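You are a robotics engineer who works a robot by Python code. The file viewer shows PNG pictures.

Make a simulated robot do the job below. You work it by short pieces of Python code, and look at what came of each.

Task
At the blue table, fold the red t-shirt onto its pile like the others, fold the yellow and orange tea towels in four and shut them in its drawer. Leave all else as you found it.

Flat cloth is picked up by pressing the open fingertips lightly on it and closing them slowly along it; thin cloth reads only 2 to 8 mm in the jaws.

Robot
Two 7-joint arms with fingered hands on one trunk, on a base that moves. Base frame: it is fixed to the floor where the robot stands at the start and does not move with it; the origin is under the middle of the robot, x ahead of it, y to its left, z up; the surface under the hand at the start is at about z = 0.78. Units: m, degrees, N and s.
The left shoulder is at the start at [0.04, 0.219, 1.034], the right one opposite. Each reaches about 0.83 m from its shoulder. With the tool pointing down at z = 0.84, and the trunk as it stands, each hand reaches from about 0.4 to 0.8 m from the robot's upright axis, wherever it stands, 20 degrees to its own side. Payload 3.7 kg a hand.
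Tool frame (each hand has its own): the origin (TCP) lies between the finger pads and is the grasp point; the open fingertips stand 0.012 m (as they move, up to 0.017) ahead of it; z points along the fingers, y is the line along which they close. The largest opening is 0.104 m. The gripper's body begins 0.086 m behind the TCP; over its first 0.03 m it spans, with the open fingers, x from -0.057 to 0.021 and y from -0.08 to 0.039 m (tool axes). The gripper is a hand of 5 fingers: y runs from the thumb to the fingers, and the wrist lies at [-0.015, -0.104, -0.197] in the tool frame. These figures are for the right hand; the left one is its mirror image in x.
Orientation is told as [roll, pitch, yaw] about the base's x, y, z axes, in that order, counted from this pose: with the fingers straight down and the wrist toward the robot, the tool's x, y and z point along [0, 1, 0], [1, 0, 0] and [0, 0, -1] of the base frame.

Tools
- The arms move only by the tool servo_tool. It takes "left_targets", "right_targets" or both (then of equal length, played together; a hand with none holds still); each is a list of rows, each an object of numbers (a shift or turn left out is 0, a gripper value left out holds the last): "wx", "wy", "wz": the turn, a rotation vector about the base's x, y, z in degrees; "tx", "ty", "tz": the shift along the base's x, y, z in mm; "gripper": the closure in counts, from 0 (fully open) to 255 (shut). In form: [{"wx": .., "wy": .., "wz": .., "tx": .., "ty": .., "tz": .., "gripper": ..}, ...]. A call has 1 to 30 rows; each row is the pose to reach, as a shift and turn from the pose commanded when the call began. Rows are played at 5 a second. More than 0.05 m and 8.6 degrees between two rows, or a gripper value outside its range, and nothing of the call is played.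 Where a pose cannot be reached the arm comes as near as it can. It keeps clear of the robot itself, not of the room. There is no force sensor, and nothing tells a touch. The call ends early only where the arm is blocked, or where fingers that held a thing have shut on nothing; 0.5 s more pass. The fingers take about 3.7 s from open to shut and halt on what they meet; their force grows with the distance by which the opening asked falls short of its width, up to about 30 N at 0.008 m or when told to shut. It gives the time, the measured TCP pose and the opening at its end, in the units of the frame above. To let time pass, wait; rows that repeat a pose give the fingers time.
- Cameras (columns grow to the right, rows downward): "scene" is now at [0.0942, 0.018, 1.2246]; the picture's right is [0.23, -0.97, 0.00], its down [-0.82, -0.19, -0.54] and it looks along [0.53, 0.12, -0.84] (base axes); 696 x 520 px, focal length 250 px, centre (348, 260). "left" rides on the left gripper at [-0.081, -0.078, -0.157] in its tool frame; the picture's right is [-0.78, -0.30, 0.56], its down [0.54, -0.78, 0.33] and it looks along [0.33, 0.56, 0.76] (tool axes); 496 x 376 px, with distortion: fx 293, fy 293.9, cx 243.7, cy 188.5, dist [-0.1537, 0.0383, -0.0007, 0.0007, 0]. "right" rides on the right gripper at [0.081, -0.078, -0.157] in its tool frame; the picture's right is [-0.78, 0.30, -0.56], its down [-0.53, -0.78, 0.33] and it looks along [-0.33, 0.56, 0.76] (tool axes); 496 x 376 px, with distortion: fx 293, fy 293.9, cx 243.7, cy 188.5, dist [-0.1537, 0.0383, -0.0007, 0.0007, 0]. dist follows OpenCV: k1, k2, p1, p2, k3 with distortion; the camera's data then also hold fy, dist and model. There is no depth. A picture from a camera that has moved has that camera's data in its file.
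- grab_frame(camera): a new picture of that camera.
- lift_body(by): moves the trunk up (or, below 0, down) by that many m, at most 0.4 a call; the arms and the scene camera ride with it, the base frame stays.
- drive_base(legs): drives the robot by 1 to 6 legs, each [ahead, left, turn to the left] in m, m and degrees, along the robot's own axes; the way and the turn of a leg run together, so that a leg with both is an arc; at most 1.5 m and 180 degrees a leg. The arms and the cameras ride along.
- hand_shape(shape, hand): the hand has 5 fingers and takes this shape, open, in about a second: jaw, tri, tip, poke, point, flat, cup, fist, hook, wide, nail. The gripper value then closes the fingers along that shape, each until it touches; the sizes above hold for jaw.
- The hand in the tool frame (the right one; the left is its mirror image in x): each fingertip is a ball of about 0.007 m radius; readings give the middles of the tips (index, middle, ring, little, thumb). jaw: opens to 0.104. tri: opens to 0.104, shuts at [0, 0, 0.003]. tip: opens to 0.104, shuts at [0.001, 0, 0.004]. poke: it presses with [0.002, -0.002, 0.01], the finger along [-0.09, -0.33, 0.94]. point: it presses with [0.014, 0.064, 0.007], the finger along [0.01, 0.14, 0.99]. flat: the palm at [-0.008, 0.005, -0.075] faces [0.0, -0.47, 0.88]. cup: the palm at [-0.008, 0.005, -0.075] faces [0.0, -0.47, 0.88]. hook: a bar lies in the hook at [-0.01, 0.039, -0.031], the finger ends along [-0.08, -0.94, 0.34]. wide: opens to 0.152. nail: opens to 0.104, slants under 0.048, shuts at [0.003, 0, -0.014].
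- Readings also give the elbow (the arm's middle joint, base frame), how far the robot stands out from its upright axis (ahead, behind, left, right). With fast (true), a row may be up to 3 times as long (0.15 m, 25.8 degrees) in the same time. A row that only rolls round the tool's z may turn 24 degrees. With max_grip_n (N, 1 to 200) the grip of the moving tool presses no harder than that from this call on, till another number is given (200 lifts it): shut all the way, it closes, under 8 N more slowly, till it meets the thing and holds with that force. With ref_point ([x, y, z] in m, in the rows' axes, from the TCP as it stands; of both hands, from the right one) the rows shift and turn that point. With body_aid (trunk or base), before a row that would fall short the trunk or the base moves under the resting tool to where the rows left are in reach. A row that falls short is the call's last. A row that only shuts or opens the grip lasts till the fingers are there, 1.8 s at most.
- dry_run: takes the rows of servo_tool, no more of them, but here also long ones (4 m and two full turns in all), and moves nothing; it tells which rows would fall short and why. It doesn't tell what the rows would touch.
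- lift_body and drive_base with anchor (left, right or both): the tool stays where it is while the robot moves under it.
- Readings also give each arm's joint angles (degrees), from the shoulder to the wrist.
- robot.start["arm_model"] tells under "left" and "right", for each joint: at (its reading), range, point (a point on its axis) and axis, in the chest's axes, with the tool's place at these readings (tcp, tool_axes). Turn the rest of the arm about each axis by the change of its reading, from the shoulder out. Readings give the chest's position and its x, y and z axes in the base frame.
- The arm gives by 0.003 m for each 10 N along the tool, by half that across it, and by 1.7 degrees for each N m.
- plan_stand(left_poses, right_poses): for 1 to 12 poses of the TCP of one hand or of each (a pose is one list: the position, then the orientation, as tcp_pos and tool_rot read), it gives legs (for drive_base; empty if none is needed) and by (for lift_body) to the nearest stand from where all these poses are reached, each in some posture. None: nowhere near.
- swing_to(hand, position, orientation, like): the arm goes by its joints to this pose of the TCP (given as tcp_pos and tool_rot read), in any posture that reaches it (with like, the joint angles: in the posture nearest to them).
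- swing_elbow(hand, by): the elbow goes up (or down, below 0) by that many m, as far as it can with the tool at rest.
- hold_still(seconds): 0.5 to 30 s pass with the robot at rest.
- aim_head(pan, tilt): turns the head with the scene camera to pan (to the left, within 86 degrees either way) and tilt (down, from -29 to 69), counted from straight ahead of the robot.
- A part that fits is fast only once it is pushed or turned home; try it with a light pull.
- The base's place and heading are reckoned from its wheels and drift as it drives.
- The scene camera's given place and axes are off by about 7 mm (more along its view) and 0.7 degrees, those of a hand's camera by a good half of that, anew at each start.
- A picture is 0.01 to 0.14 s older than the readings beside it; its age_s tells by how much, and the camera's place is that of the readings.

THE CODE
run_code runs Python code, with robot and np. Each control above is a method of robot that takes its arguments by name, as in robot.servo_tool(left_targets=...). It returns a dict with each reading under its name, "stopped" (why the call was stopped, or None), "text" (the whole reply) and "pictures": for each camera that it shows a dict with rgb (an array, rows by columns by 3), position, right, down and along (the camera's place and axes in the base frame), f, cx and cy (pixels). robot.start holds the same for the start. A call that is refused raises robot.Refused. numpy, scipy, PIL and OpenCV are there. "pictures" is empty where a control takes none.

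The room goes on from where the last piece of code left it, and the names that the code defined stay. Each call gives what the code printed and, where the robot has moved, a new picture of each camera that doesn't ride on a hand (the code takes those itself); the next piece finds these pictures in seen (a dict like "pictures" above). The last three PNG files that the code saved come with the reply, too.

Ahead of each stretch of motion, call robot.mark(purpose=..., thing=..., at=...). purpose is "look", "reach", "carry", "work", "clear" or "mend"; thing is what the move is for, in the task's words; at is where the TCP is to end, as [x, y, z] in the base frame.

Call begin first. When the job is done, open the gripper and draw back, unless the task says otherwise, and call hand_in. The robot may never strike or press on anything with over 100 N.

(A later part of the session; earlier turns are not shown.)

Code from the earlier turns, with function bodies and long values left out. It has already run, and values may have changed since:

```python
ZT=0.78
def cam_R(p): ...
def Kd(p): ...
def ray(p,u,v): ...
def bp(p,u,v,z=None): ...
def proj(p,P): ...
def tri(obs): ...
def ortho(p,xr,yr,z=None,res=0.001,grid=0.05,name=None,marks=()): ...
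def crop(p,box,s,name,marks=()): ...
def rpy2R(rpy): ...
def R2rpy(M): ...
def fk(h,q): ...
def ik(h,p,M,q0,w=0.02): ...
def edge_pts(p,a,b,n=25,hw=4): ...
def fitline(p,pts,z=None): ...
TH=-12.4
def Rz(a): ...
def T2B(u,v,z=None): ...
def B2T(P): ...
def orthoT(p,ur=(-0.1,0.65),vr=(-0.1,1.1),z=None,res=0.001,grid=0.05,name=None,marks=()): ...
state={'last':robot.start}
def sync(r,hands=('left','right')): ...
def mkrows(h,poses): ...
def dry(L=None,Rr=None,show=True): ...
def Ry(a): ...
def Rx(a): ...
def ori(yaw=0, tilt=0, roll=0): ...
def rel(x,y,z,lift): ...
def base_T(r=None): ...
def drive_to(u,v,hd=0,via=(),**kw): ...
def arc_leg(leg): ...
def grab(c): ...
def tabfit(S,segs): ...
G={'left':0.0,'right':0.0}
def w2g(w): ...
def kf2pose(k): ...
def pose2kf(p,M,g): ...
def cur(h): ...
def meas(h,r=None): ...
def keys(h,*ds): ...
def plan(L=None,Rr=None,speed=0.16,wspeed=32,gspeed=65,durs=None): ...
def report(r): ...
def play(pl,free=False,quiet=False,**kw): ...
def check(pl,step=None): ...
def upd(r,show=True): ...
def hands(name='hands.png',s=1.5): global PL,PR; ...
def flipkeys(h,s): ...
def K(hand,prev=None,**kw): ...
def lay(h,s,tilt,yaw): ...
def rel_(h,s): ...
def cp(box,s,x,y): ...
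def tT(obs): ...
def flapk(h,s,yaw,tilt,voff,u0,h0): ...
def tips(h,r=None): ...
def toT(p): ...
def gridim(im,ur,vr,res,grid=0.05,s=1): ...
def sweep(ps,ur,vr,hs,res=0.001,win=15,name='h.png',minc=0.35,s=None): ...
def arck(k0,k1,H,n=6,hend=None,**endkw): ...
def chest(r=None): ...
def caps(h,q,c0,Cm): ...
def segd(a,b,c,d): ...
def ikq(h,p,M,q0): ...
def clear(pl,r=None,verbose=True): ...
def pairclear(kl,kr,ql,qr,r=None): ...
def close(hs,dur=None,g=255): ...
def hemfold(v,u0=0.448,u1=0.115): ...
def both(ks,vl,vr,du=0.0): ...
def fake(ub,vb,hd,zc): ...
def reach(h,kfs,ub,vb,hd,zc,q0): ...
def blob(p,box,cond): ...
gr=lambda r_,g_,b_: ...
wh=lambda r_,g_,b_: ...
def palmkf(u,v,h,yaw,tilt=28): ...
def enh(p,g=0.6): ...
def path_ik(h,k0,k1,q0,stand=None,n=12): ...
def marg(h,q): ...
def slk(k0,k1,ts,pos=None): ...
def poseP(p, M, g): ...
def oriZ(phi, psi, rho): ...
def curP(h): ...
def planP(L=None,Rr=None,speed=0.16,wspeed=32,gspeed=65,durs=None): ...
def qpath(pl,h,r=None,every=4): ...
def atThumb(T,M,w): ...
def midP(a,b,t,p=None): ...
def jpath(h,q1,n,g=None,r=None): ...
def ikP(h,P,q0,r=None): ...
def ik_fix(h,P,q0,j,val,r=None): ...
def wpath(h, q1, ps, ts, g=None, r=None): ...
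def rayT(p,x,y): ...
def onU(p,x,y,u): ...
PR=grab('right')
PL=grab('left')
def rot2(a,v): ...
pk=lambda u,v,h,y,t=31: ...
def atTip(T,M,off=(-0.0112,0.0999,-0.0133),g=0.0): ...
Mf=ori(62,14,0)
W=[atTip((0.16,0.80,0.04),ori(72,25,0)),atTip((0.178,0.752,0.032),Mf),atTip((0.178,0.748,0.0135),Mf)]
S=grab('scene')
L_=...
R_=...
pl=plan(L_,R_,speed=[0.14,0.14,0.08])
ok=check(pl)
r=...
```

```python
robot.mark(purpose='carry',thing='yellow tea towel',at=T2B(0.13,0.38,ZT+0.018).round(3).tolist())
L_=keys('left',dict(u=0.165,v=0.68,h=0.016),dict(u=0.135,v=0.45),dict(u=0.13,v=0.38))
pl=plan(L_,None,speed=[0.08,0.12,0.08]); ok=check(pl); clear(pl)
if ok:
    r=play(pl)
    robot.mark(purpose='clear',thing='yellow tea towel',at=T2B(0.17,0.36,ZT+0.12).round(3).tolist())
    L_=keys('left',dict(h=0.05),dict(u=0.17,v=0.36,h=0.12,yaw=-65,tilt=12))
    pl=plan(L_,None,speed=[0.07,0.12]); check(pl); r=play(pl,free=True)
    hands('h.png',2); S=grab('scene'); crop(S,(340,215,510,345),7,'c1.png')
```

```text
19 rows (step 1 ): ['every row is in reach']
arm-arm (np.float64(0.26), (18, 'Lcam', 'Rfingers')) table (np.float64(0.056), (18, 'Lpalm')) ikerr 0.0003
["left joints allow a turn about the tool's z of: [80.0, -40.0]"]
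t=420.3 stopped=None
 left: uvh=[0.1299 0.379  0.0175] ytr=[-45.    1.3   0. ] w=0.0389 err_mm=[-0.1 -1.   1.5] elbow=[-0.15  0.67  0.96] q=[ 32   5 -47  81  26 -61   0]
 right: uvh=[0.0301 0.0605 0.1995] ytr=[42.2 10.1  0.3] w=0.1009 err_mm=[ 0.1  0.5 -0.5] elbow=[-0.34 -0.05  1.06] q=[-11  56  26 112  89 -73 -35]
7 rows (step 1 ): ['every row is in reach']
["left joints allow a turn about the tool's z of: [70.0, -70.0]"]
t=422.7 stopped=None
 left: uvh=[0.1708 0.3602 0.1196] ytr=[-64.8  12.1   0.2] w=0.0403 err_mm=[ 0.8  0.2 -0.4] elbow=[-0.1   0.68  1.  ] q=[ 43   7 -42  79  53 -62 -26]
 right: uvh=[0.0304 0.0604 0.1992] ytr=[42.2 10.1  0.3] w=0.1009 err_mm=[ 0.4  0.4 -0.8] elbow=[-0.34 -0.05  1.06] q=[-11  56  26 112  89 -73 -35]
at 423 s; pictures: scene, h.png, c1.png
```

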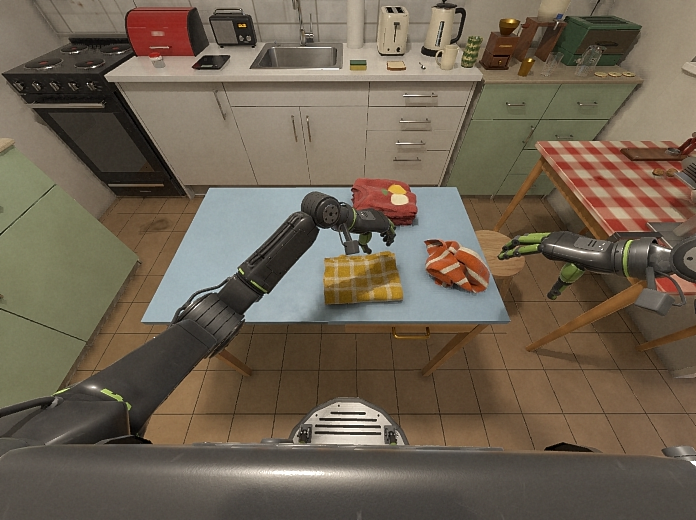

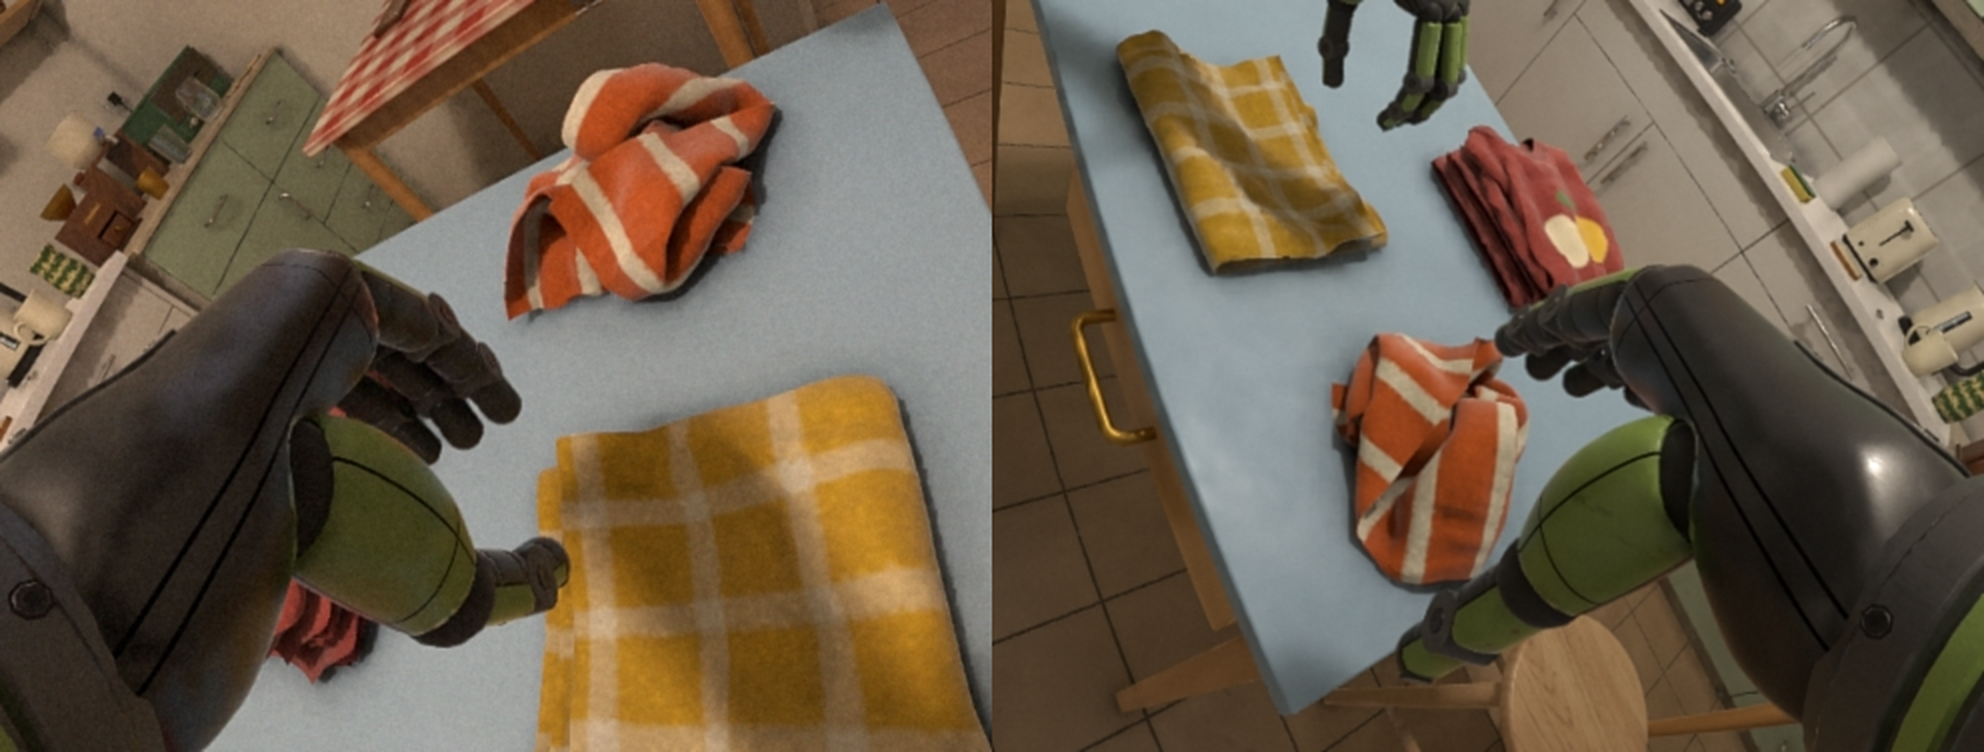

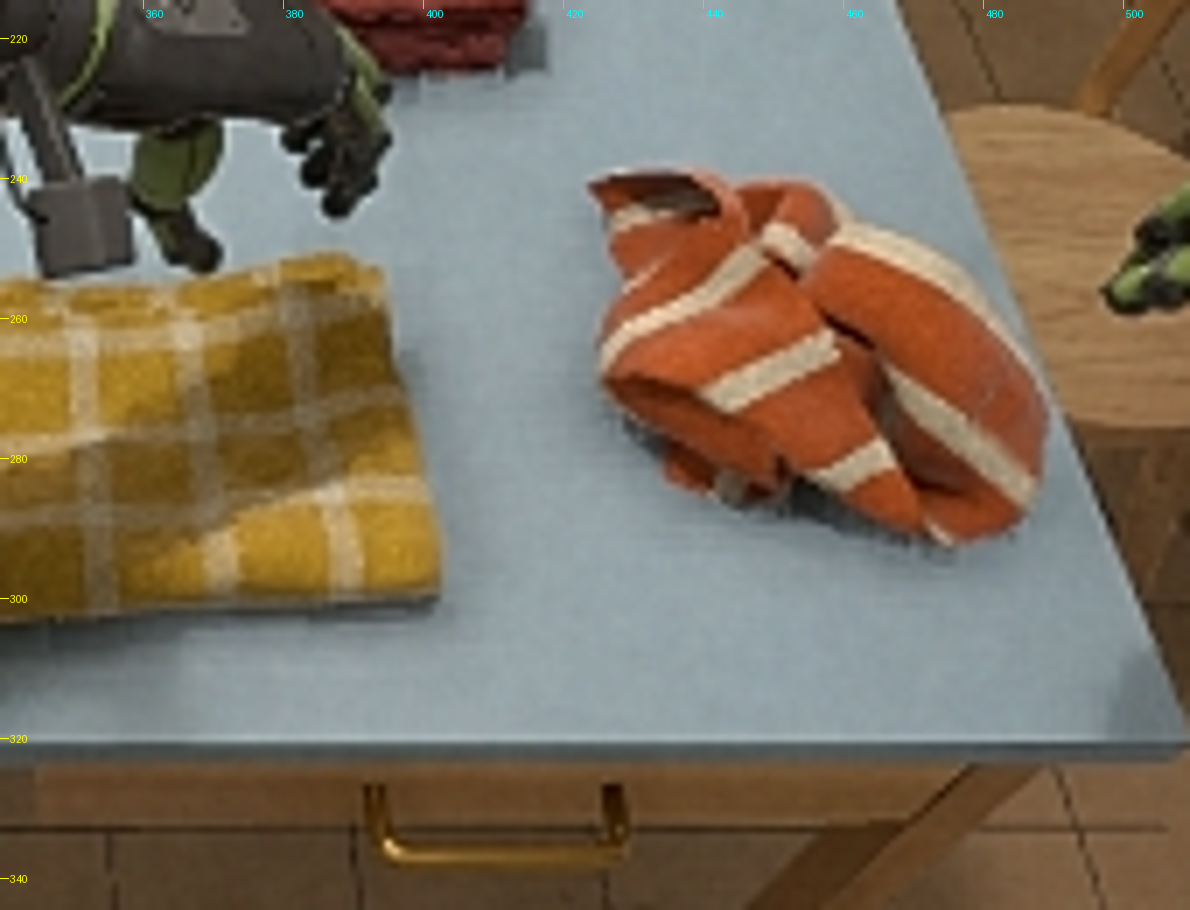

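```python
crop(enh(PL,0.7),(240,20,400,175),8,'c1.png'); crop(enh(PR,0.8),(155,155,285,300),8,'c2.png')
```

```text
at 423 s; pictures: c1.png, c2.png
```

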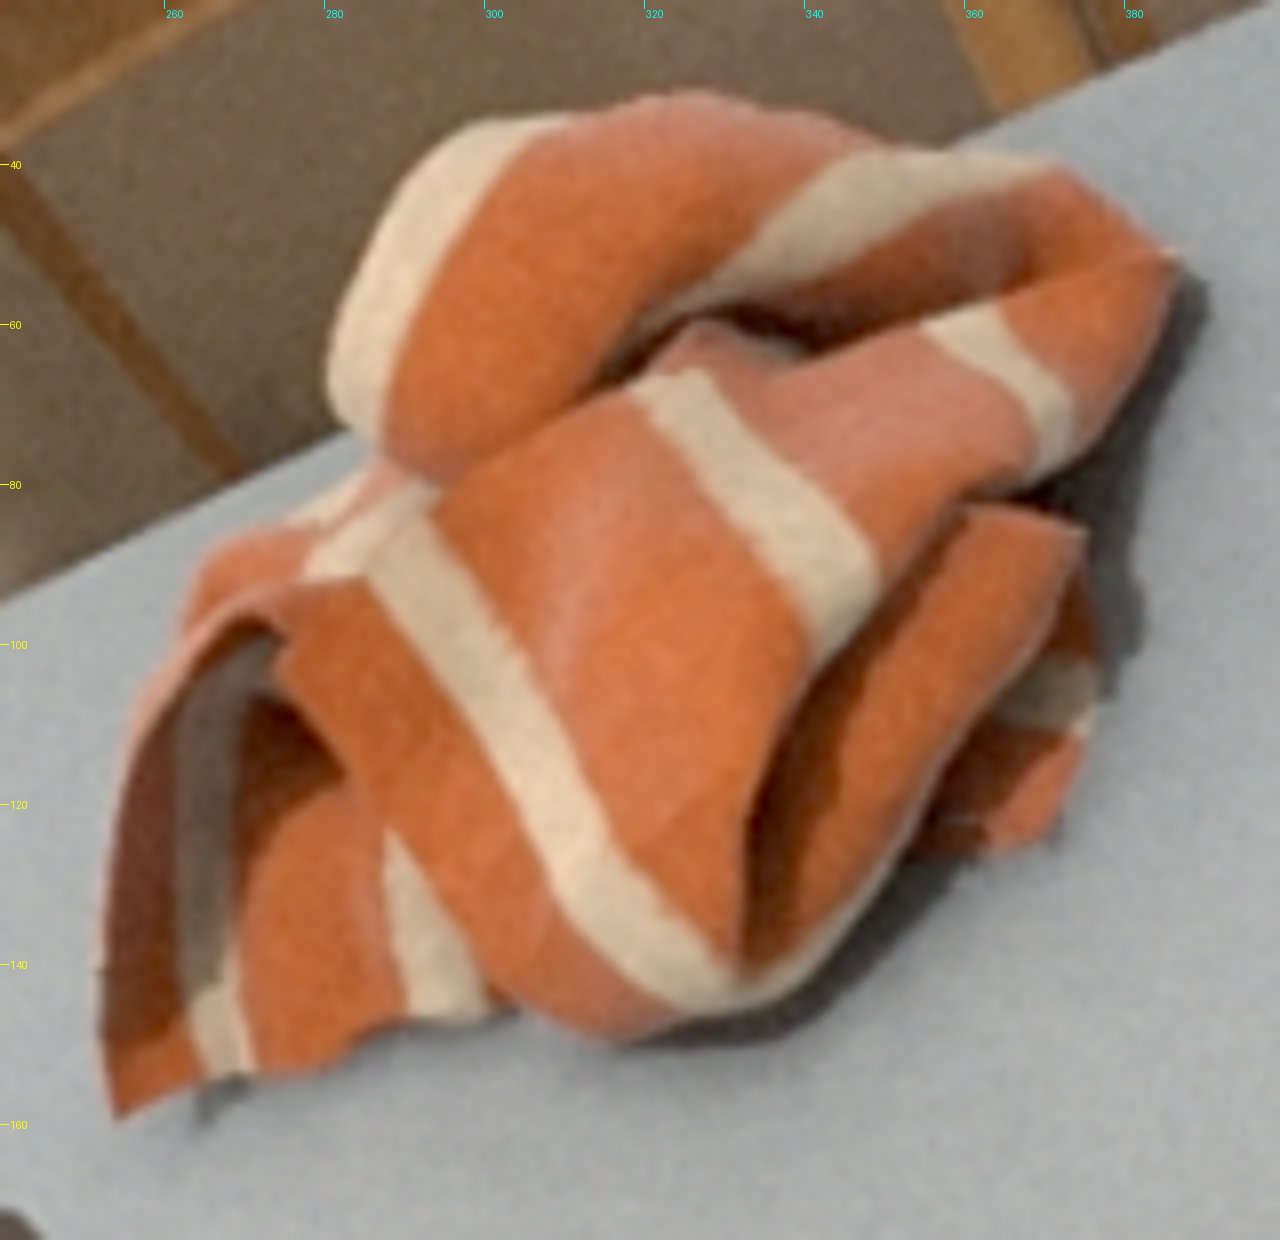

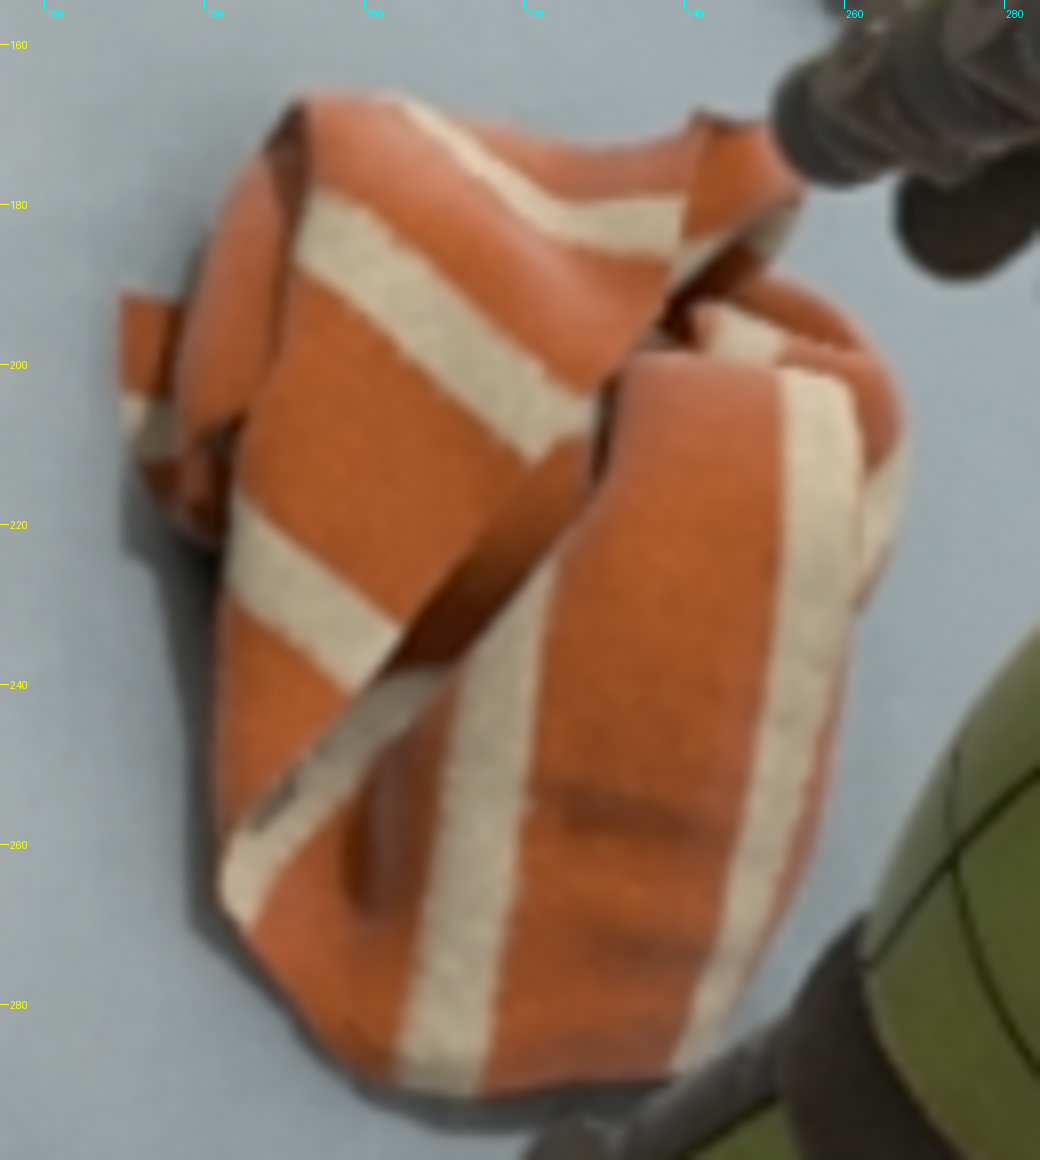

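```python
crop(enh(S,0.8),(415,230,465,280),18,'c3.png')
for n,a,b in [('corner',(423.3,241),(254,159)),('stripe1 end',(427,246.5),(267.5,154)),('stripe2 end',(429,256),(295,147)),('arch top',(440,241),(270,95)),('edge mid',(431,239.5),(254,120)),('corner2',(434.5,281),(371,124))]:
    print(n,tT([(S,*a),(PL,*b)]))
print('PR corner',tT([(PR,241,169),(PL,254,159)]),tT([(PR,241,169),(PL,270,95)]))
print('shadow',B2T(bp(PL,265,160,ZT)).round(3))
```

```text
corner (array([0.2688, 0.1916, 0.0175]), array([0.0034, 0.0034]))
stripe1 end (array([0.2569, 0.1781, 0.0046]), array([0.0039, 0.0039]))
stripe2 end (array([0.217 , 0.1781, 0.0024]), array([0.0019, 0.0019]))
arch top (array([0.2027, 0.1719, 0.089 ]), array([0.0008, 0.0008]))
edge mid (array([0.2243, 0.1909, 0.0773]), array([0.0038, 0.0038]))
corner2 (array([0.1179, 0.1822, 0.0081]), array([0.0006, 0.0006]))
PR corner (array([0.2734, 0.1905, 0.0191]), array([0.0011, 0.0011])) (array([0.2055, 0.1639, 0.0815]), array([0.0021, 0.0021]))
shadow [0.269 0.181 0.78 ]
at 423 s; pictures: c3.png
```

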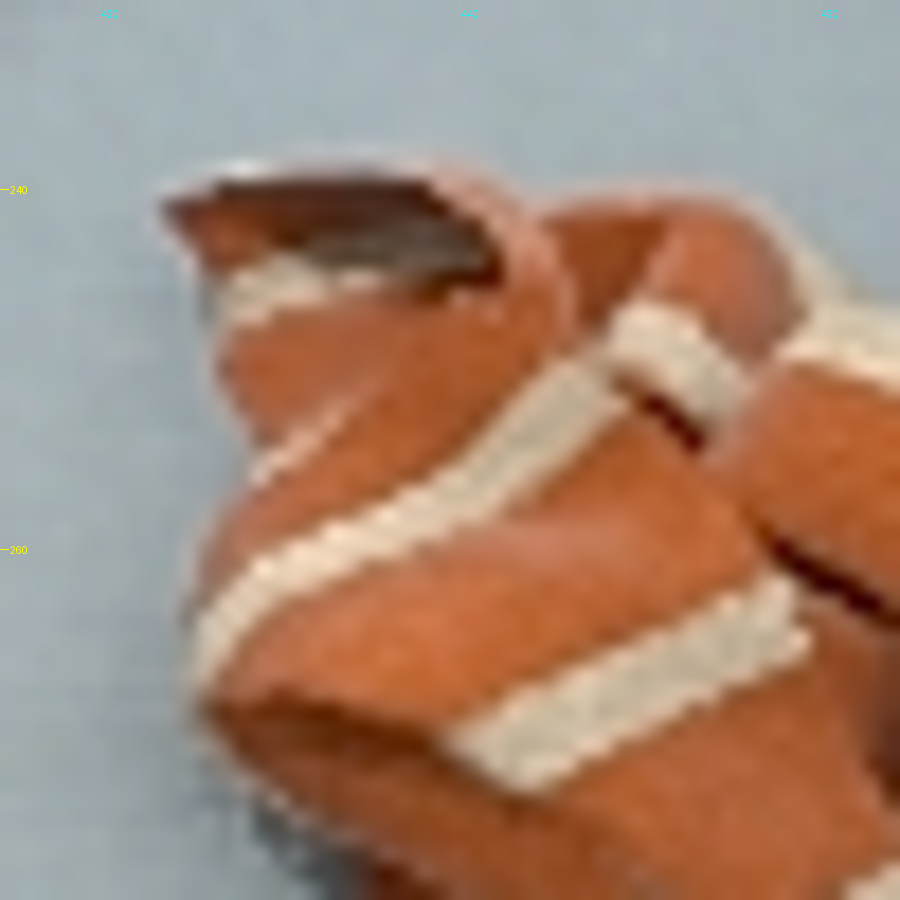

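```python
def dens(pts,n=200):
    pts=np.array(pts,float); s=np.r_[0,np.cumsum(np.linalg.norm(np.diff(pts,axis=0),axis=1))]; t=np.linspace(0,s[-1],n)
    return np.c_[np.interp(t,s,pts[:,0]),np.interp(t,s,pts[:,1])]
def curve3(pa,A,pb,Bc,off=(0,0)):
    D=dens(Bc)+off
    for a in A:
        es=[tT([(pa,*a),(pb,*d)]) for d in D]; e=np.array([x[1].max() for x in es])
        loc=[i for i in range(len(D)) if e[i]<0.004 and e[i]<=e[max(0,i-8):i+9].min()]
        print(a,[(D[i].round(0).tolist(),es[i][0].round(3).tolist(),round(float(e[i]),4)) for i in loc])
curve3(PL,[(254,159),(252.5,145),(253,132),(255,118),(260,106),(266,98),(272,96),(275,102),(283,115),(295,137),(312,150)],S,[(423.3,241),(427,239.6),(432,239.3),(438,239.7),(441,242),(442,246),(438,248),(432,253),(428,258),(425.5,265)])
print('stripe')
curve3(PL,[(267.5,154),(266,143),(265,130),(265,118),(266,108),(269,102)],S,[(427,246.5),(430,245),(434,244),(438,244),(441,244)])
```

```text
.069], 0.0), ([439.0, 244.0], [0.324, 0.103, -0.069], 0.0), ([439.0, 244.0], [0.324, 0.103, -0.07], 0.0), ([439.0, 244.0], [0.325, 0.102, -0.07], 0.0), ([439.0, 244.0], [0.325, 0.102, -0.071], 0.0), ([439.0, 244.0], [0.326, 0.101, -0.071], 0.0), ([439.0, 244.0], [0.326, 0.101, -0.072], 0.0), ([439.0, 244.0], [0.326, 0.1, -0.072], 0.0), ([440.0, 244.0], [0.327, 0.1, -0.073], 0.0), ([440.0, 244.0], [0.327, 0.099, -0.073], 0.0), ([440.0, 244.0], [0.328, 0.099, -0.074], 0.0), ([440.0, 244.0], [0.328, 0.098, -0.074], 0.0), ([440.0, 244.0], [0.329, 0.098, -0.075], 0.0), ([440.0, 244.0], [0.329, 0.097, -0.076], 0.0), ([440.0, 244.0], [0.33, 0.096, -0.076], 0.0), ([440.0, 244.0], [0.33, 0.096, -0.076], 0.0), ([440.0, 244.0], [0.33, 0.096, -0.077], 0.0), ([440.0, 244.0], [0.331, 0.095, -0.078], 0.0), ([440.0, 244.0], [0.331, 0.094, -0.078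], 0.0), ([440.0, 244.0], [0.332, 0.094, -0.079], 0.0), ([440.0, 244.0], [0.332, 0.093, -0.079], 0.0), ([440.0, 244.0], [0.333, 0.093, -0.08], 0.0), ([441.0, 244.0], [0.333, 0.092, -0.08], 0.0), ([441.0, 244.0], [0.334, 0.092, -0.081], 0.0), ([441.0, 244.0], [0.334, 0.091, -0.081], 0.0), ([441.0, 244.0], [0.334, 0.091, -0.082], 0.0), ([441.0, 244.0], [0.335, 0.09, -0.082], 0.0), ([441.0, 244.0], [0.335, 0.09, -0.083], 0.0), ([441.0, 244.0], [0.336, 0.089, -0.084], 0.0)]
(266, 143) [([434.0, 244.0], [0.267, 0.153, 0.003], 0.0022), ([434.0, 244.0], [0.267, 0.153, 0.002], 0.0022), ([434.0, 244.0], [0.268, 0.152, 0.002], 0.0022), ([434.0, 244.0], [0.268, 0.152, 0.002], 0.0022), ([434.0, 244.0], [0.268, 0.152, 0.001], 0.0022), ([434.0, 244.0], [0.268, 0.151, 0.001], 0.0022), ([434.0, 244.0], [0.269, 0.151, 0.0], 0.0022), ([434.0, 244.0], [0.269, 0.15, 0.0], 0.0022), ([434.0, 244.0], [0.27, 0.15, -0.0], 0.0022), ([435.0, 244.0], [0.27, 0.15, -0.001], 0.0022), ([435.0, 244.0], [0.27, 0.149, -0.001], 0.0022), ([435.0, 244.0], [0.27, 0.149, -0.002], 0.0022), ([435.0, 244.0], [0.271, 0.148, -0.002], 0.0022), ([435.0, 244.0], [0.271, 0.148, -0.002], 0.0022), ([435.0, 244.0], [0.272, 0.147, -0.003], 0.0022), ([435.0, 244.0], [0.272, 0.147, -0.003], 0.0022), ([435.0, 244.0], [0.272, 0.147, -0.003], 0.0022), ([435.0, 244.0], [0.272, 0.146, -0.004], 0.0022), ([436.0, 244.0], [0.276, 0.142, -0.007], 0.0023), ([436.0, 244.0], [0.276, 0.142, -0.008], 0.0023), ([436.0, 244.0], [0.276, 0.142, -0.008], 0.0023), ([436.0, 244.0], [0.276, 0.141, -0.009], 0.0023), ([436.0, 244.0], [0.277, 0.141, -0.009], 0.0023), ([436.0, 244.0], [0.277, 0.14, -0.009], 0.0023), ([436.0, 244.0], [0.278, 0.14, -0.01], 0.0023), ([436.0, 244.0], [0.278, 0.139, -0.01], 0.0023), ([436.0, 244.0], [0.278, 0.139, -0.011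], 0.0023), ([436.0, 244.0], [0.278, 0.138, -0.011], 0.0023), ([436.0, 244.0], [0.279, 0.138, -0.011], 0.0023), ([437.0, 244.0], [0.279, 0.138, -0.012], 0.0023), ([437.0, 244.0], [0.28, 0.137, -0.012], 0.0023), ([437.0, 244.0], [0.28, 0.137, -0.013], 0.0023), ([437.0, 244.0], [0.28, 0.136, -0.013], 0.0023), ([437.0, 244.0], [0.283, 0.132, -0.017], 0.0024), ([438.0, 244.0], [0.284, 0.132, -0.017], 0.0024), ([438.0, 244.0], [0.284, 0.132, -0.018], 0.0024), ([438.0, 244.0], [0.284, 0.131, -0.018], 0.0024), ([438.0, 244.0], [0.285, 0.131, -0.018], 0.0024), ([438.0, 244.0], [0.285, 0.13, -0.019], 0.0024), ([438.0, 244.0], [0.285, 0.13, -0.019], 0.0024), ([438.0, 244.0], [0.286, 0.129, -0.02], 0.0024), ([438.0, 244.0], [0.286, 0.129, -0.02], 0.0024), ([438.0, 244.0], [0.286, 0.128, -0.02], 0.0024), ([438.0, 244.0], [0.287, 0.128, -0.021], 0.0024), ([438.0, 244.0], [0.287, 0.128, -0.021], 0.0024), ([438.0, 244.0], [0.288, 0.127, -0.022], 0.0024), ([438.0, 244.0], [0.288, 0.127, -0.022], 0.0024), ([439.0, 244.0], [0.291, 0.123, -0.026], 0.0025), ([439.0, 244.0], [0.291, 0.122, -0.026], 0.0025), ([439.0, 244.0], [0.292, 0.122, -0.027], 0.0025), ([439.0, 244.0], [0.292, 0.121, -0.027], 0.0025), ([439.0, 244.0], [0.292, 0.121, -0.028], 0.0025), ([439.0, 244.0], [0.293, 0.12, -0.028], 0.0025), ([439.0, 244.0], [0.293, 0.12, -0.028], 0.0025), ([440.0, 244.0], [0.294, 0.12, -0.029], 0.0025), ([440.0, 244.0], [0.294, 0.119, -0.029], 0.0025), ([440.0, 244.0], [0.294, 0.119, -0.03], 0.0025), ([440.0, 244.0], [0.295, 0.118, -0.03], 0.0025), ([440.0, 244.0], [0.295, 0.118, -0.03], 0.0025), ([440.0, 244.0], [0.295, 0.117, -0.031], 0.0025), ([441.0, 244.0], [0.299, 0.113, -0.035], 0.0026), ([441.0, 244.0], [0.299, 0.113, -0.035], 0.0026), ([441.0, 244.0], [0.299, 0.112, -0.036], 0.0026), ([441.0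, 244.0], [0.3, 0.112, -0.036], 0.0026), ([441.0, 244.0], [0.3, 0.111, -0.036], 0.0026), ([441.0, 244.0], [0.3, 0.111, -0.037], 0.0026), ([441.0, 244.0], [0.301, 0.11, -0.037], 0.0026)]
(265, 130) [([434.0, 244.0], [0.24, 0.168, 0.038], 0.0038), ([434.0, 244.0], [0.24, 0.167, 0.038], 0.0038), ([435.0, 244.0], [0.243, 0.164, 0.035], 0.0039), ([435.0, 244.0], [0.243, 0.164, 0.034], 0.0039), ([435.0, 244.0], [0.243, 0.163, 0.034], 0.0039), ([435.0, 244.0], [0.244, 0.163, 0.034], 0.0039), ([435.0, 244.0], [0.244, 0.163, 0.033], 0.0039), ([435.0, 244.0], [0.244, 0.162, 0.033], 0.0039), ([435.0, 244.0], [0.244, 0.162, 0.033], 0.0039)]
(265, 118) []
(266, 108) []
(269, 102) [([434.0, 244.0], [0.193, 0.192, 0.093], 0.0032), ([434.0, 244.0], [0.194, 0.192, 0.093], 0.0032), ([434.0, 244.0], [0.194, 0.192, 0.092], 0.0032), ([434.0, 244.0], [0.194, 0.192, 0.092], 0.0032), ([434.0, 244.0], [0.194, 0.191, 0.092], 0.0032), ([434.0, 244.0], [0.194, 0.191, 0.092], 0.0032), ([434.0, 244.0], [0.194, 0.191, 0.092], 0.0032), ([434.0, 244.0], [0.195, 0.19, 0.091], 0.0032), ([434.0, 244.0], [0.195, 0.19, 0.091], 0.0032), ([435.0, 244.0], [0.195, 0.19, 0.091], 0.0032), ([435.0, 244.0], [0.195, 0.19, 0.091], 0.0032), ([435.0, 244.0], [0.195, 0.189, 0.091], 0.0032), ([435.0, 244.0], [0.196, 0.189, 0.09], 0.0032), ([435.0, 244.0], [0.197, 0.186, 0.088], 0.0033), ([435.0, 244.0], [0.197, 0.186, 0.088], 0.0033), ([436.0, 244.0], [0.198, 0.186, 0.088], 0.0033), ([436.0, 244.0], [0.198, 0.185, 0.088], 0.0033), ([436.0, 244.0], [0.198, 0.185, 0.088], 0.0033), ([436.0, 244.0], [0.198, 0.185, 0.087], 0.0033), ([436.0, 244.0], [0.198, 0.184, 0.087], 0.0033), ([436.0, 244.0], [0.198, 0.184, 0.087], 0.0033), ([436.0, 244.0], [0.199, 0.184, 0.087], 0.0033), ([436.0, 244.0], [0.199, 0.183, 0.086], 0.0033), ([436.0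, 244.0], [0.199, 0.183, 0.086], 0.0033), ([437.0, 244.0], [0.201, 0.18, 0.084], 0.0034), ([437.0, 244.0], [0.201, 0.18, 0.084], 0.0034), ([437.0, 244.0], [0.201, 0.18, 0.084], 0.0034), ([437.0, 244.0], [0.201, 0.179, 0.084], 0.0034), ([437.0, 244.0], [0.202, 0.179, 0.083], 0.0034), ([437.0, 244.0], [0.202, 0.179, 0.083], 0.0034), ([437.0, 244.0], [0.202, 0.178, 0.083], 0.0034), ([437.0, 244.0], [0.202, 0.178, 0.083], 0.0034), ([437.0, 244.0], [0.202, 0.178, 0.082], 0.0034), ([437.0, 244.0], [0.202, 0.178, 0.082], 0.0034), ([438.0, 244.0], [0.203, 0.177, 0.082], 0.0034), ([438.0, 244.0], [0.203, 0.177, 0.082], 0.0034), ([438.0, 244.0], [0.205, 0.174, 0.08], 0.0035), ([438.0, 244.0], [0.205, 0.174, 0.08], 0.0035), ([438.0, 244.0], [0.205, 0.173, 0.079], 0.0035), ([438.0, 244.0], [0.205, 0.173, 0.079], 0.0035), ([439.0, 244.0], [0.205, 0.173, 0.079], 0.0035), ([439.0, 244.0], [0.206, 0.172, 0.079], 0.0035), ([439.0, 244.0], [0.206, 0.172, 0.078], 0.0035), ([439.0, 244.0], [0.206, 0.172, 0.078], 0.0035), ([439.0, 244.0], [0.206, 0.172, 0.078], 0.0035), ([439.0, 244.0], [0.206, 0.171, 0.078], 0.0035), ([439.0, 244.0], [0.207, 0.171, 0.078], 0.0035), ([440.0, 244.0], [0.208, 0.168, 0.076], 0.0036), ([440.0, 244.0], [0.209, 0.168, 0.075], 0.0036), ([440.0, 244.0], [0.209, 0.167, 0.075], 0.0036), ([440.0, 244.0], [0.209, 0.167, 0.075], 0.0036), ([440.0, 244.0], [0.209, 0.167, 0.075], 0.0036), ([440.0, 244.0], [0.209, 0.166, 0.074], 0.0036), ([440.0, 244.0], [0.21, 0.166, 0.074], 0.0036), ([440.0, 244.0], [0.21, 0.166, 0.074], 0.0036), ([440.0, 244.0], [0.21, 0.165, 0.074], 0.0036), ([440.0, 244.0], [0.21, 0.165, 0.074], 0.0036), ([441.0, 244.0], [0.212, 0.162, 0.071], 0.0037), ([441.0, 244.0], [0.212, 0.162, 0.071], 0.0037)]
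at 423 s; pictures: none, as the robot has not moved
```

```python
print(tT([(PR,251,171),(PL,254,122)]),tT([(PR,254,176),(PL,254,130)]))
PLa,PRa,Sa=PL,PR,S
robot.mark(purpose='reach',thing='orange tea towel',at=T2B(0.255,0.165,ZT+0.045).round(3).tolist())
L_=keys('left',dict(u=0.195,v=0.425,h=0.115,yaw=-5,tilt=15,roll=-58,g=w2g(0.042)))
pl=plan(L_,None,wspeed=36); ok=check(pl); clear(pl)
for q,e,el in reach('left',[np.array([0.235,0.245,0.115,-5,15,-58,0]),np.array([0.255,0.165,0.045,-5,15,-58,0])],-0.325,0.255,0,1.223,state['last']['left_joint angles']): print(q.round(0),round(e,4),el.round(2))
```

```text
(array([0.2479, 0.1671, 0.0585]), array([0.0003, 0.0003])) (array([0.2619, 0.1626, 0.0447]), array([0.0028, 0.0028]))
12 rows (step 1 ): ['every row is in reach']
arm-arm (np.float64(0.271), (0, 'Lfingers', 'Rfingers')) table (np.float64(0.098), (11, 'Lpalm')) ikerr 0.0002
[ 21.   7. -17.  80.  68. -41.  -0.] 0.0 [-0.16  0.5   0.94]
[ 27.  -5. -19.  54.  80. -31. -25.] 0.0001 [-0.13  0.44  0.95]
at 423 s; pictures: scene
```

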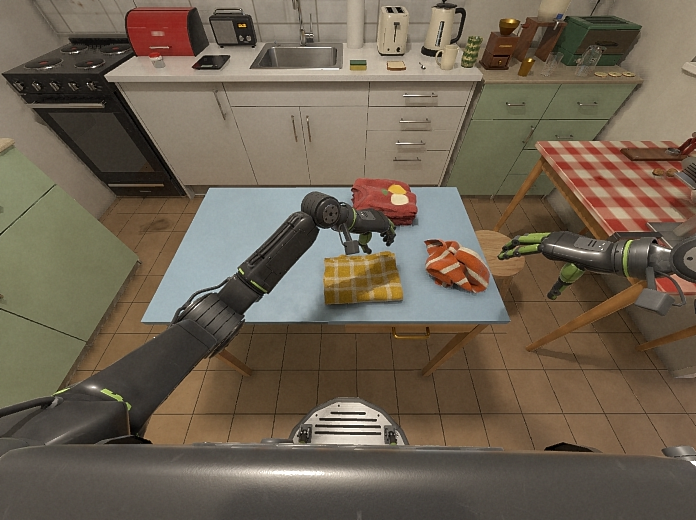

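```python
import inspect
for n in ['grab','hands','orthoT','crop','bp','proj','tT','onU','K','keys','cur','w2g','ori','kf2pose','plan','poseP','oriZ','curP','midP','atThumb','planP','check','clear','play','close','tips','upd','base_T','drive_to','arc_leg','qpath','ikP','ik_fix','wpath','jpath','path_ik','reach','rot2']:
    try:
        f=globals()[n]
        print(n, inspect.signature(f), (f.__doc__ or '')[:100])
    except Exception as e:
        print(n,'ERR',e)
print(base_T(), cur('left'), cur('right'), G)
```

```text
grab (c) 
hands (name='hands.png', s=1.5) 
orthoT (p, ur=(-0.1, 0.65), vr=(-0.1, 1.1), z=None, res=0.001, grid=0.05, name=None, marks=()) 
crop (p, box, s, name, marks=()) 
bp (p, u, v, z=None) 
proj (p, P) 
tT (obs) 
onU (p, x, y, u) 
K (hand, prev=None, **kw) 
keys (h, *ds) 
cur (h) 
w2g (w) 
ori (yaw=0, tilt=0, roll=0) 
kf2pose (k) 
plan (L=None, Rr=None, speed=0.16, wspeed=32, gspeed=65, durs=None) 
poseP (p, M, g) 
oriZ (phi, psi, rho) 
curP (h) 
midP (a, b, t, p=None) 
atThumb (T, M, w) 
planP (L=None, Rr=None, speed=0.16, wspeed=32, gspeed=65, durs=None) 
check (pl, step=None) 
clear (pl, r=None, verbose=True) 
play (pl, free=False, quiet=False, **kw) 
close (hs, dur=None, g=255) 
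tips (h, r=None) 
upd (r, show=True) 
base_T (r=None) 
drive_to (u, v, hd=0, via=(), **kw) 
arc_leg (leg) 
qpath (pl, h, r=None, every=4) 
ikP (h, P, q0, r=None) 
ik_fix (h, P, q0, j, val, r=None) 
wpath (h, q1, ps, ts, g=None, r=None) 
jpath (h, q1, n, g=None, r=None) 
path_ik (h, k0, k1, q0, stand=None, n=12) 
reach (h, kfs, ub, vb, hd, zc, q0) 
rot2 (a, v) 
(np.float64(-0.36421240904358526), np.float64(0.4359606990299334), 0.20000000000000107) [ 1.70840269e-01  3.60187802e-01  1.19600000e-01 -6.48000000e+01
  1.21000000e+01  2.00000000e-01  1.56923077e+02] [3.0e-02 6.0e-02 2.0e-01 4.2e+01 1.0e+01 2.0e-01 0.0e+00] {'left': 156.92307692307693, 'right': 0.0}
at 423 s; pictures: none, as the robot has not moved
```

```python
S=grab('scene'); PL=grab('left'); PR=grab('right')
from PIL import Image
Image.fromarray(S['rgb']).resize((1392,1040),Image.LANCZOS).save('scene.png')
Image.fromarray(np.hstack([PL['rgb'],PR['rgb']])).resize((1488,564),Image.LANCZOS).save('hands.png')
o=orthoT(S,name='ortho.png')
print(type(pl), pl.keys() if hasattr(pl,'keys') else len(pl))
```

```text
<class 'dict'> dict_keys(['left'])
at 423 s; pictures: scene.png, hands.png, ortho.png
```

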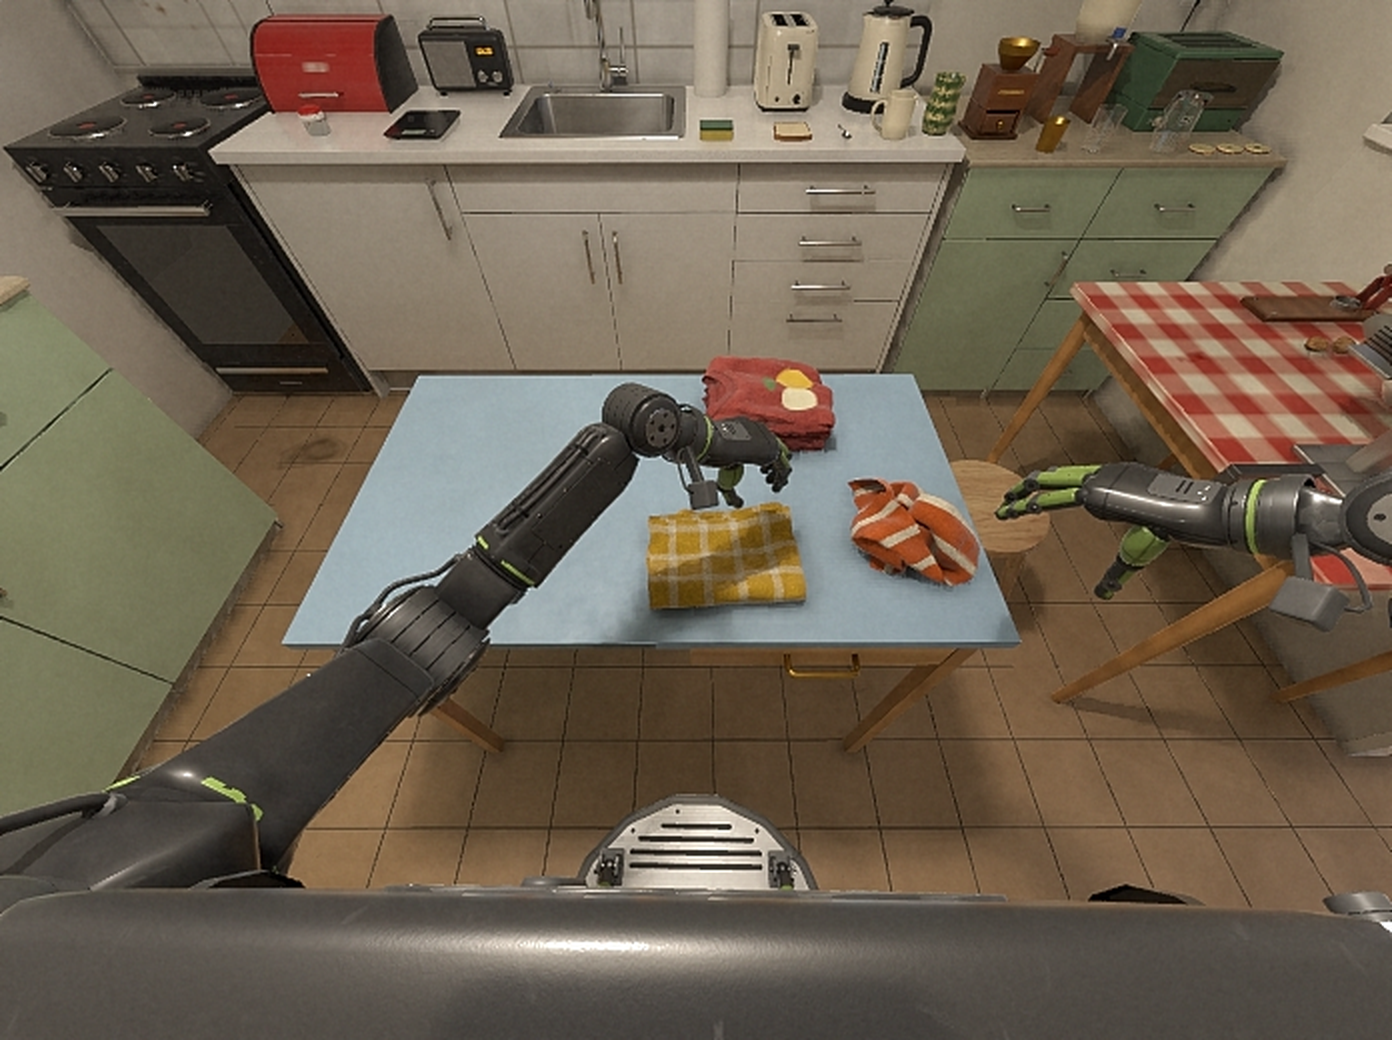

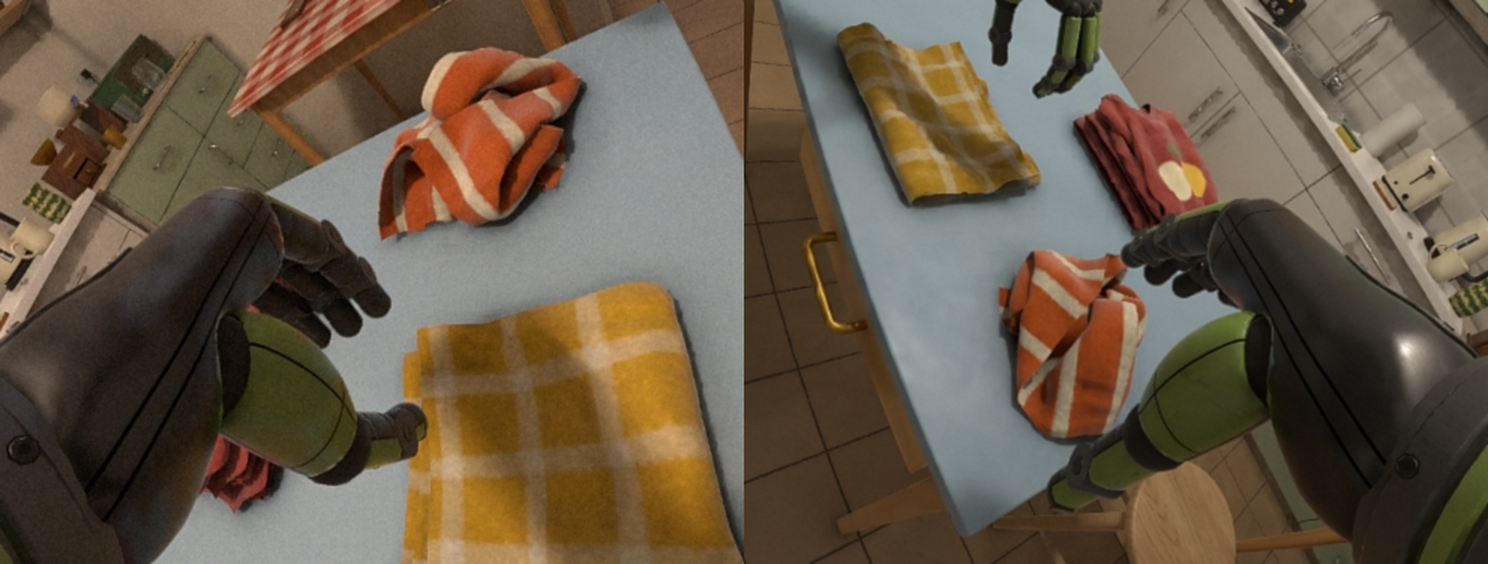

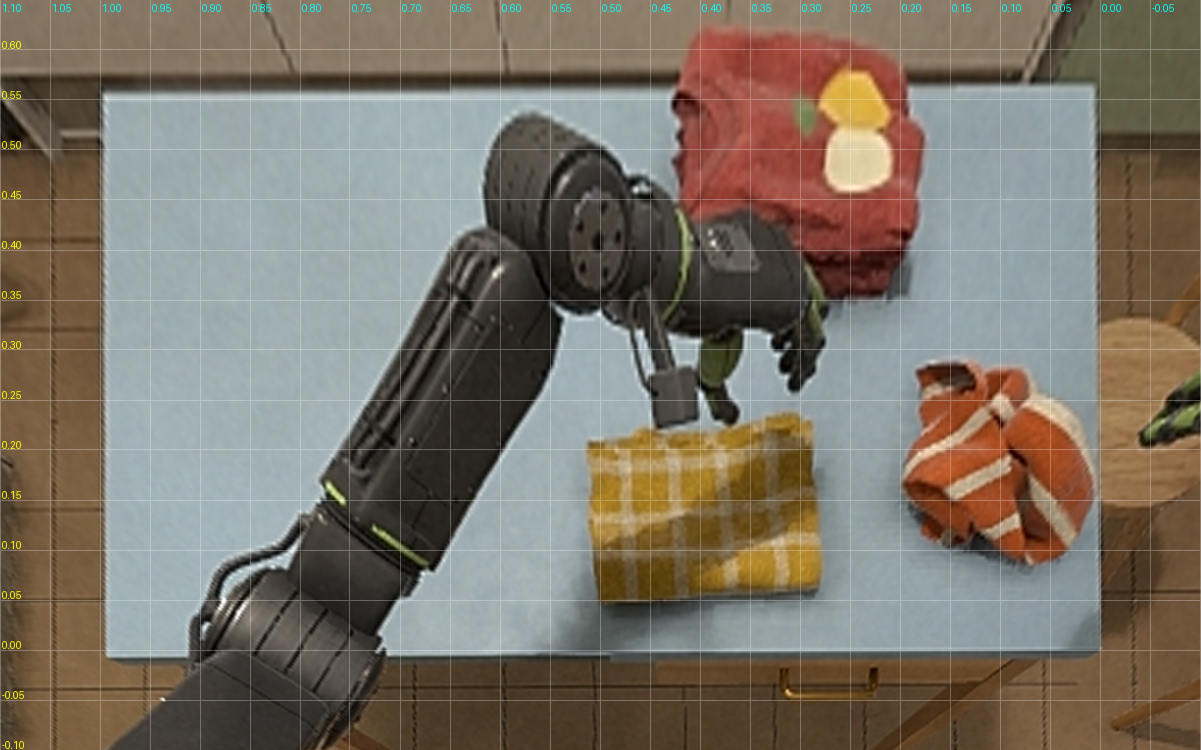

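```python
robot.mark(purpose='reach', thing='orange tea towel', at=[float(x) for x in T2B([0.255,0.16,0.045])])
check(pl); clear(pl)
print(drive_to(-0.325,0.255,0))
```

```text
Traceback (most recent call last):
  File "code161", line 1, in <module>
    robot.mark(purpose='reach', thing='orange tea towel', at=[float(x) for x in T2B([0.255,0.16,0.045])])
                                                                                ~~~^^^^^^^^^^^^^^^^^^^^
TypeError: T2B() missing 1 required positional argument: 'v'
at 423 s; pictures: none, as the robot has not moved
```

```python
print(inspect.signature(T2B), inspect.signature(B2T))
print(T2B(0.255,0.16,0.045), B2T(T2B(0.255,0.16,0.045)))
print(check(pl)); print(clear(pl))
print(drive_to(-0.325,0.255,0))
print(len(pl['left']), pl['left'][-1])
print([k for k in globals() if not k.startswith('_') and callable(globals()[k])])
```

```text
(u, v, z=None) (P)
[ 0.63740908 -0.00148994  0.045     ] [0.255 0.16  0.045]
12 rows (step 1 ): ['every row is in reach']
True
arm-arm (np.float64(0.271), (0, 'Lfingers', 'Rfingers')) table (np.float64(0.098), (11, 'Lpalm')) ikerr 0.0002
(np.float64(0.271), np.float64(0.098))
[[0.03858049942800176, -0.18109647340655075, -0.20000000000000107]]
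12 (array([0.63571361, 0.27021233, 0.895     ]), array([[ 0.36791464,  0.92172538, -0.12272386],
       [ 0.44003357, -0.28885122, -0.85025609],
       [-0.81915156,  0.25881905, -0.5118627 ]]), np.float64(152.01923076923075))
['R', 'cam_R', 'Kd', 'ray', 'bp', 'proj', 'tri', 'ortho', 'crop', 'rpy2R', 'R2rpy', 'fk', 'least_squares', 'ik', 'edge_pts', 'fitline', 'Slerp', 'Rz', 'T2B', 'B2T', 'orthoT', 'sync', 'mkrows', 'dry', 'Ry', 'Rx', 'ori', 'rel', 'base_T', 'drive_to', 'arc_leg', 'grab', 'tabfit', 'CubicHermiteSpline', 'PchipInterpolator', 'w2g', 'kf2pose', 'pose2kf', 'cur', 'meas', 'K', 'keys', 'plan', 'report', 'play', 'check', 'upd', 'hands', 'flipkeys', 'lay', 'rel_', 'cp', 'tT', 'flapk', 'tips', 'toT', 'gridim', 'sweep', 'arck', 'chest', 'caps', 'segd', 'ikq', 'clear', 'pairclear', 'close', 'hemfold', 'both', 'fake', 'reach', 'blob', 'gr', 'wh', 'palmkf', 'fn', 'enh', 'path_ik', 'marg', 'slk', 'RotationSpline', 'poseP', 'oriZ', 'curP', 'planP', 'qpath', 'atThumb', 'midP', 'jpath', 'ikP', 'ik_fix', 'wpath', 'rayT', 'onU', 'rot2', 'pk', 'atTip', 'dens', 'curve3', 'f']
at 423 s; pictures: scene
```

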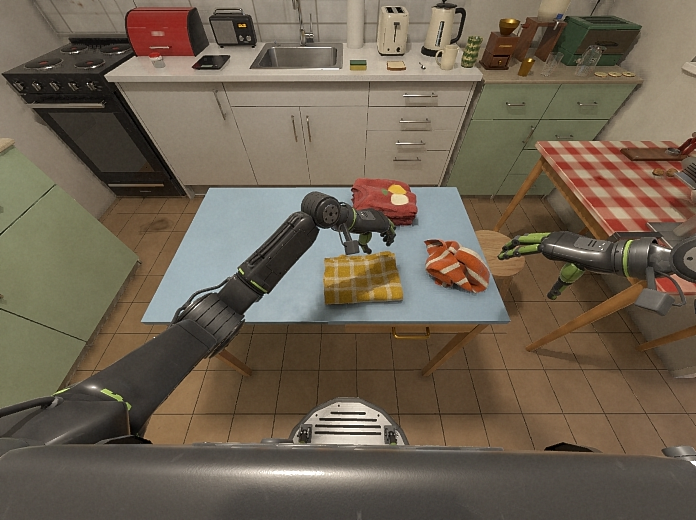

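```python
for px in [(537,142),(610,240),(668,290),(655,225),(690,175)]:
    print(px,[np.round(B2T(bp(S,px[0],px[1],z))[:2],3) for z in (0.72,0.78)])
r=state['last']
print({k:(np.round(v,3) if isinstance(v,(list,np.ndarray)) else v) for k,v in r.items() if k not in ('text','pictures') and 'elbow' in k or 'stand' in k})
print([k for k in r.keys()])
```

```text
(537, 142) [array([ 1.013, -0.551]), array([ 0.904, -0.467])]
(610, 240) [array([ 0.338, -0.522]), array([ 0.286, -0.44 ])]
(668, 290) [array([ 0.13 , -0.579]), array([ 0.096, -0.492])]
(655, 225) [array([ 0.414, -0.741]), array([ 0.356, -0.64 ])]
(690, 175) [array([ 0.731, -1.125]), array([ 0.645, -0.991])]
{'left_elbow': array([0.402, 0.581, 1.002]), 'right_elbow': array([ 0.013, -0.082,  1.056]), 'stands out': array([0.6 , 0.3 , 0.31, 0.56])}
['stopped', 'text', 'time_s', 'left_tcp_pos', 'left_tool_rot', 'left_gripper_width', 'left_shape', 'left_fingertips', 'left_joint angles', 'left_elbow', 'right_tcp_pos', 'right_tool_rot', 'right_gripper_width', 'right_shape', 'right_fingertips', 'right_joint angles', 'right_elbow', "left joints allow a turn about the tool's z of", 'trunk travel left (down, up)', 'robot x, y, heading', 'stands out', 'chest position', 'chest axes', 'head pan, tilt', 'pictures']
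at 423 s; pictures: none, as the robot has not moved
```

```python
robot.mark(purpose='reach', thing='orange tea towel', at=[float(x) for x in T2B(0.255,0.16,ZT+0.045)])
r=play(pl,free=True)
r=robot.drive_base(legs=[arc_leg(drive_to(-0.325,0.255,0)[0])]); upd(r)
print(base_T(), np.round(cur('left'),3), np.round(cur('right'),3))
S=grab('scene'); PL=grab('left'); PR=grab('right')
Image.fromarray(PL['rgb']).resize((1488,1128),Image.LANCZOS).save('L.png')
Image.fromarray(PR['rgb']).resize((992,752),Image.LANCZOS).save('R.png')
crop(S,(280,180,480,330),6,'S.png')
```

```text
["left joints allow a turn about the tool's z of: [0.0, -160.0]"]
t=426.3 stopped=None
 left: uvh=[0.1943 0.4238 0.116 ] ytr=[ -5.2  15.2 -58.1] w=0.0415 err_mm=[-0.7 -1.2  1. ] elbow=[-0.19  0.72  0.94] q=[ 23  13 -26  81  73 -34   3]
 right: uvh=[0.0302 0.0604 0.1996] ytr=[42.2 10.1  0.3] w=0.1009 err_mm=[ 0.2  0.4 -0.4] elbow=[-0.34 -0.05  1.06] q=[-11  56  26 112  89 -73 -35]
t=428.5 stopped=None
 left: uvh=[0.2341 0.2465 0.116 ] ytr=[ -5.1  15.2 -58.1] w=0.0415 err_mm=[0. 0. 0.] elbow=[-0.15  0.54  0.94] q=[ 23  13 -26  81  73 -34   3]
 right: uvh=[ 0.0705 -0.1168  0.1996] ytr=[42.3 10.2  0.3] w=0.1009 err_mm=[0. 0. 0.] elbow=[-0.3  -0.23  1.06] q=[-11  56  26 112  89 -73 -35]
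 base [-0.325  0.258  0.2  ] chest z 1.2236
(np.float64(-0.32522824672701317), np.float64(0.25818487084039815), 0.20000000000000107) [ 2.34000e-01  2.47000e-01  1.16000e-01 -5.10000e+00  1.52000e+01
 -5.81000e+01  1.52019e+02] [ 0.071 -0.117  0.2   42.3   10.2    0.3    0.   ]
at 428 s; pictures: scene, L.png, R.png, S.png
```

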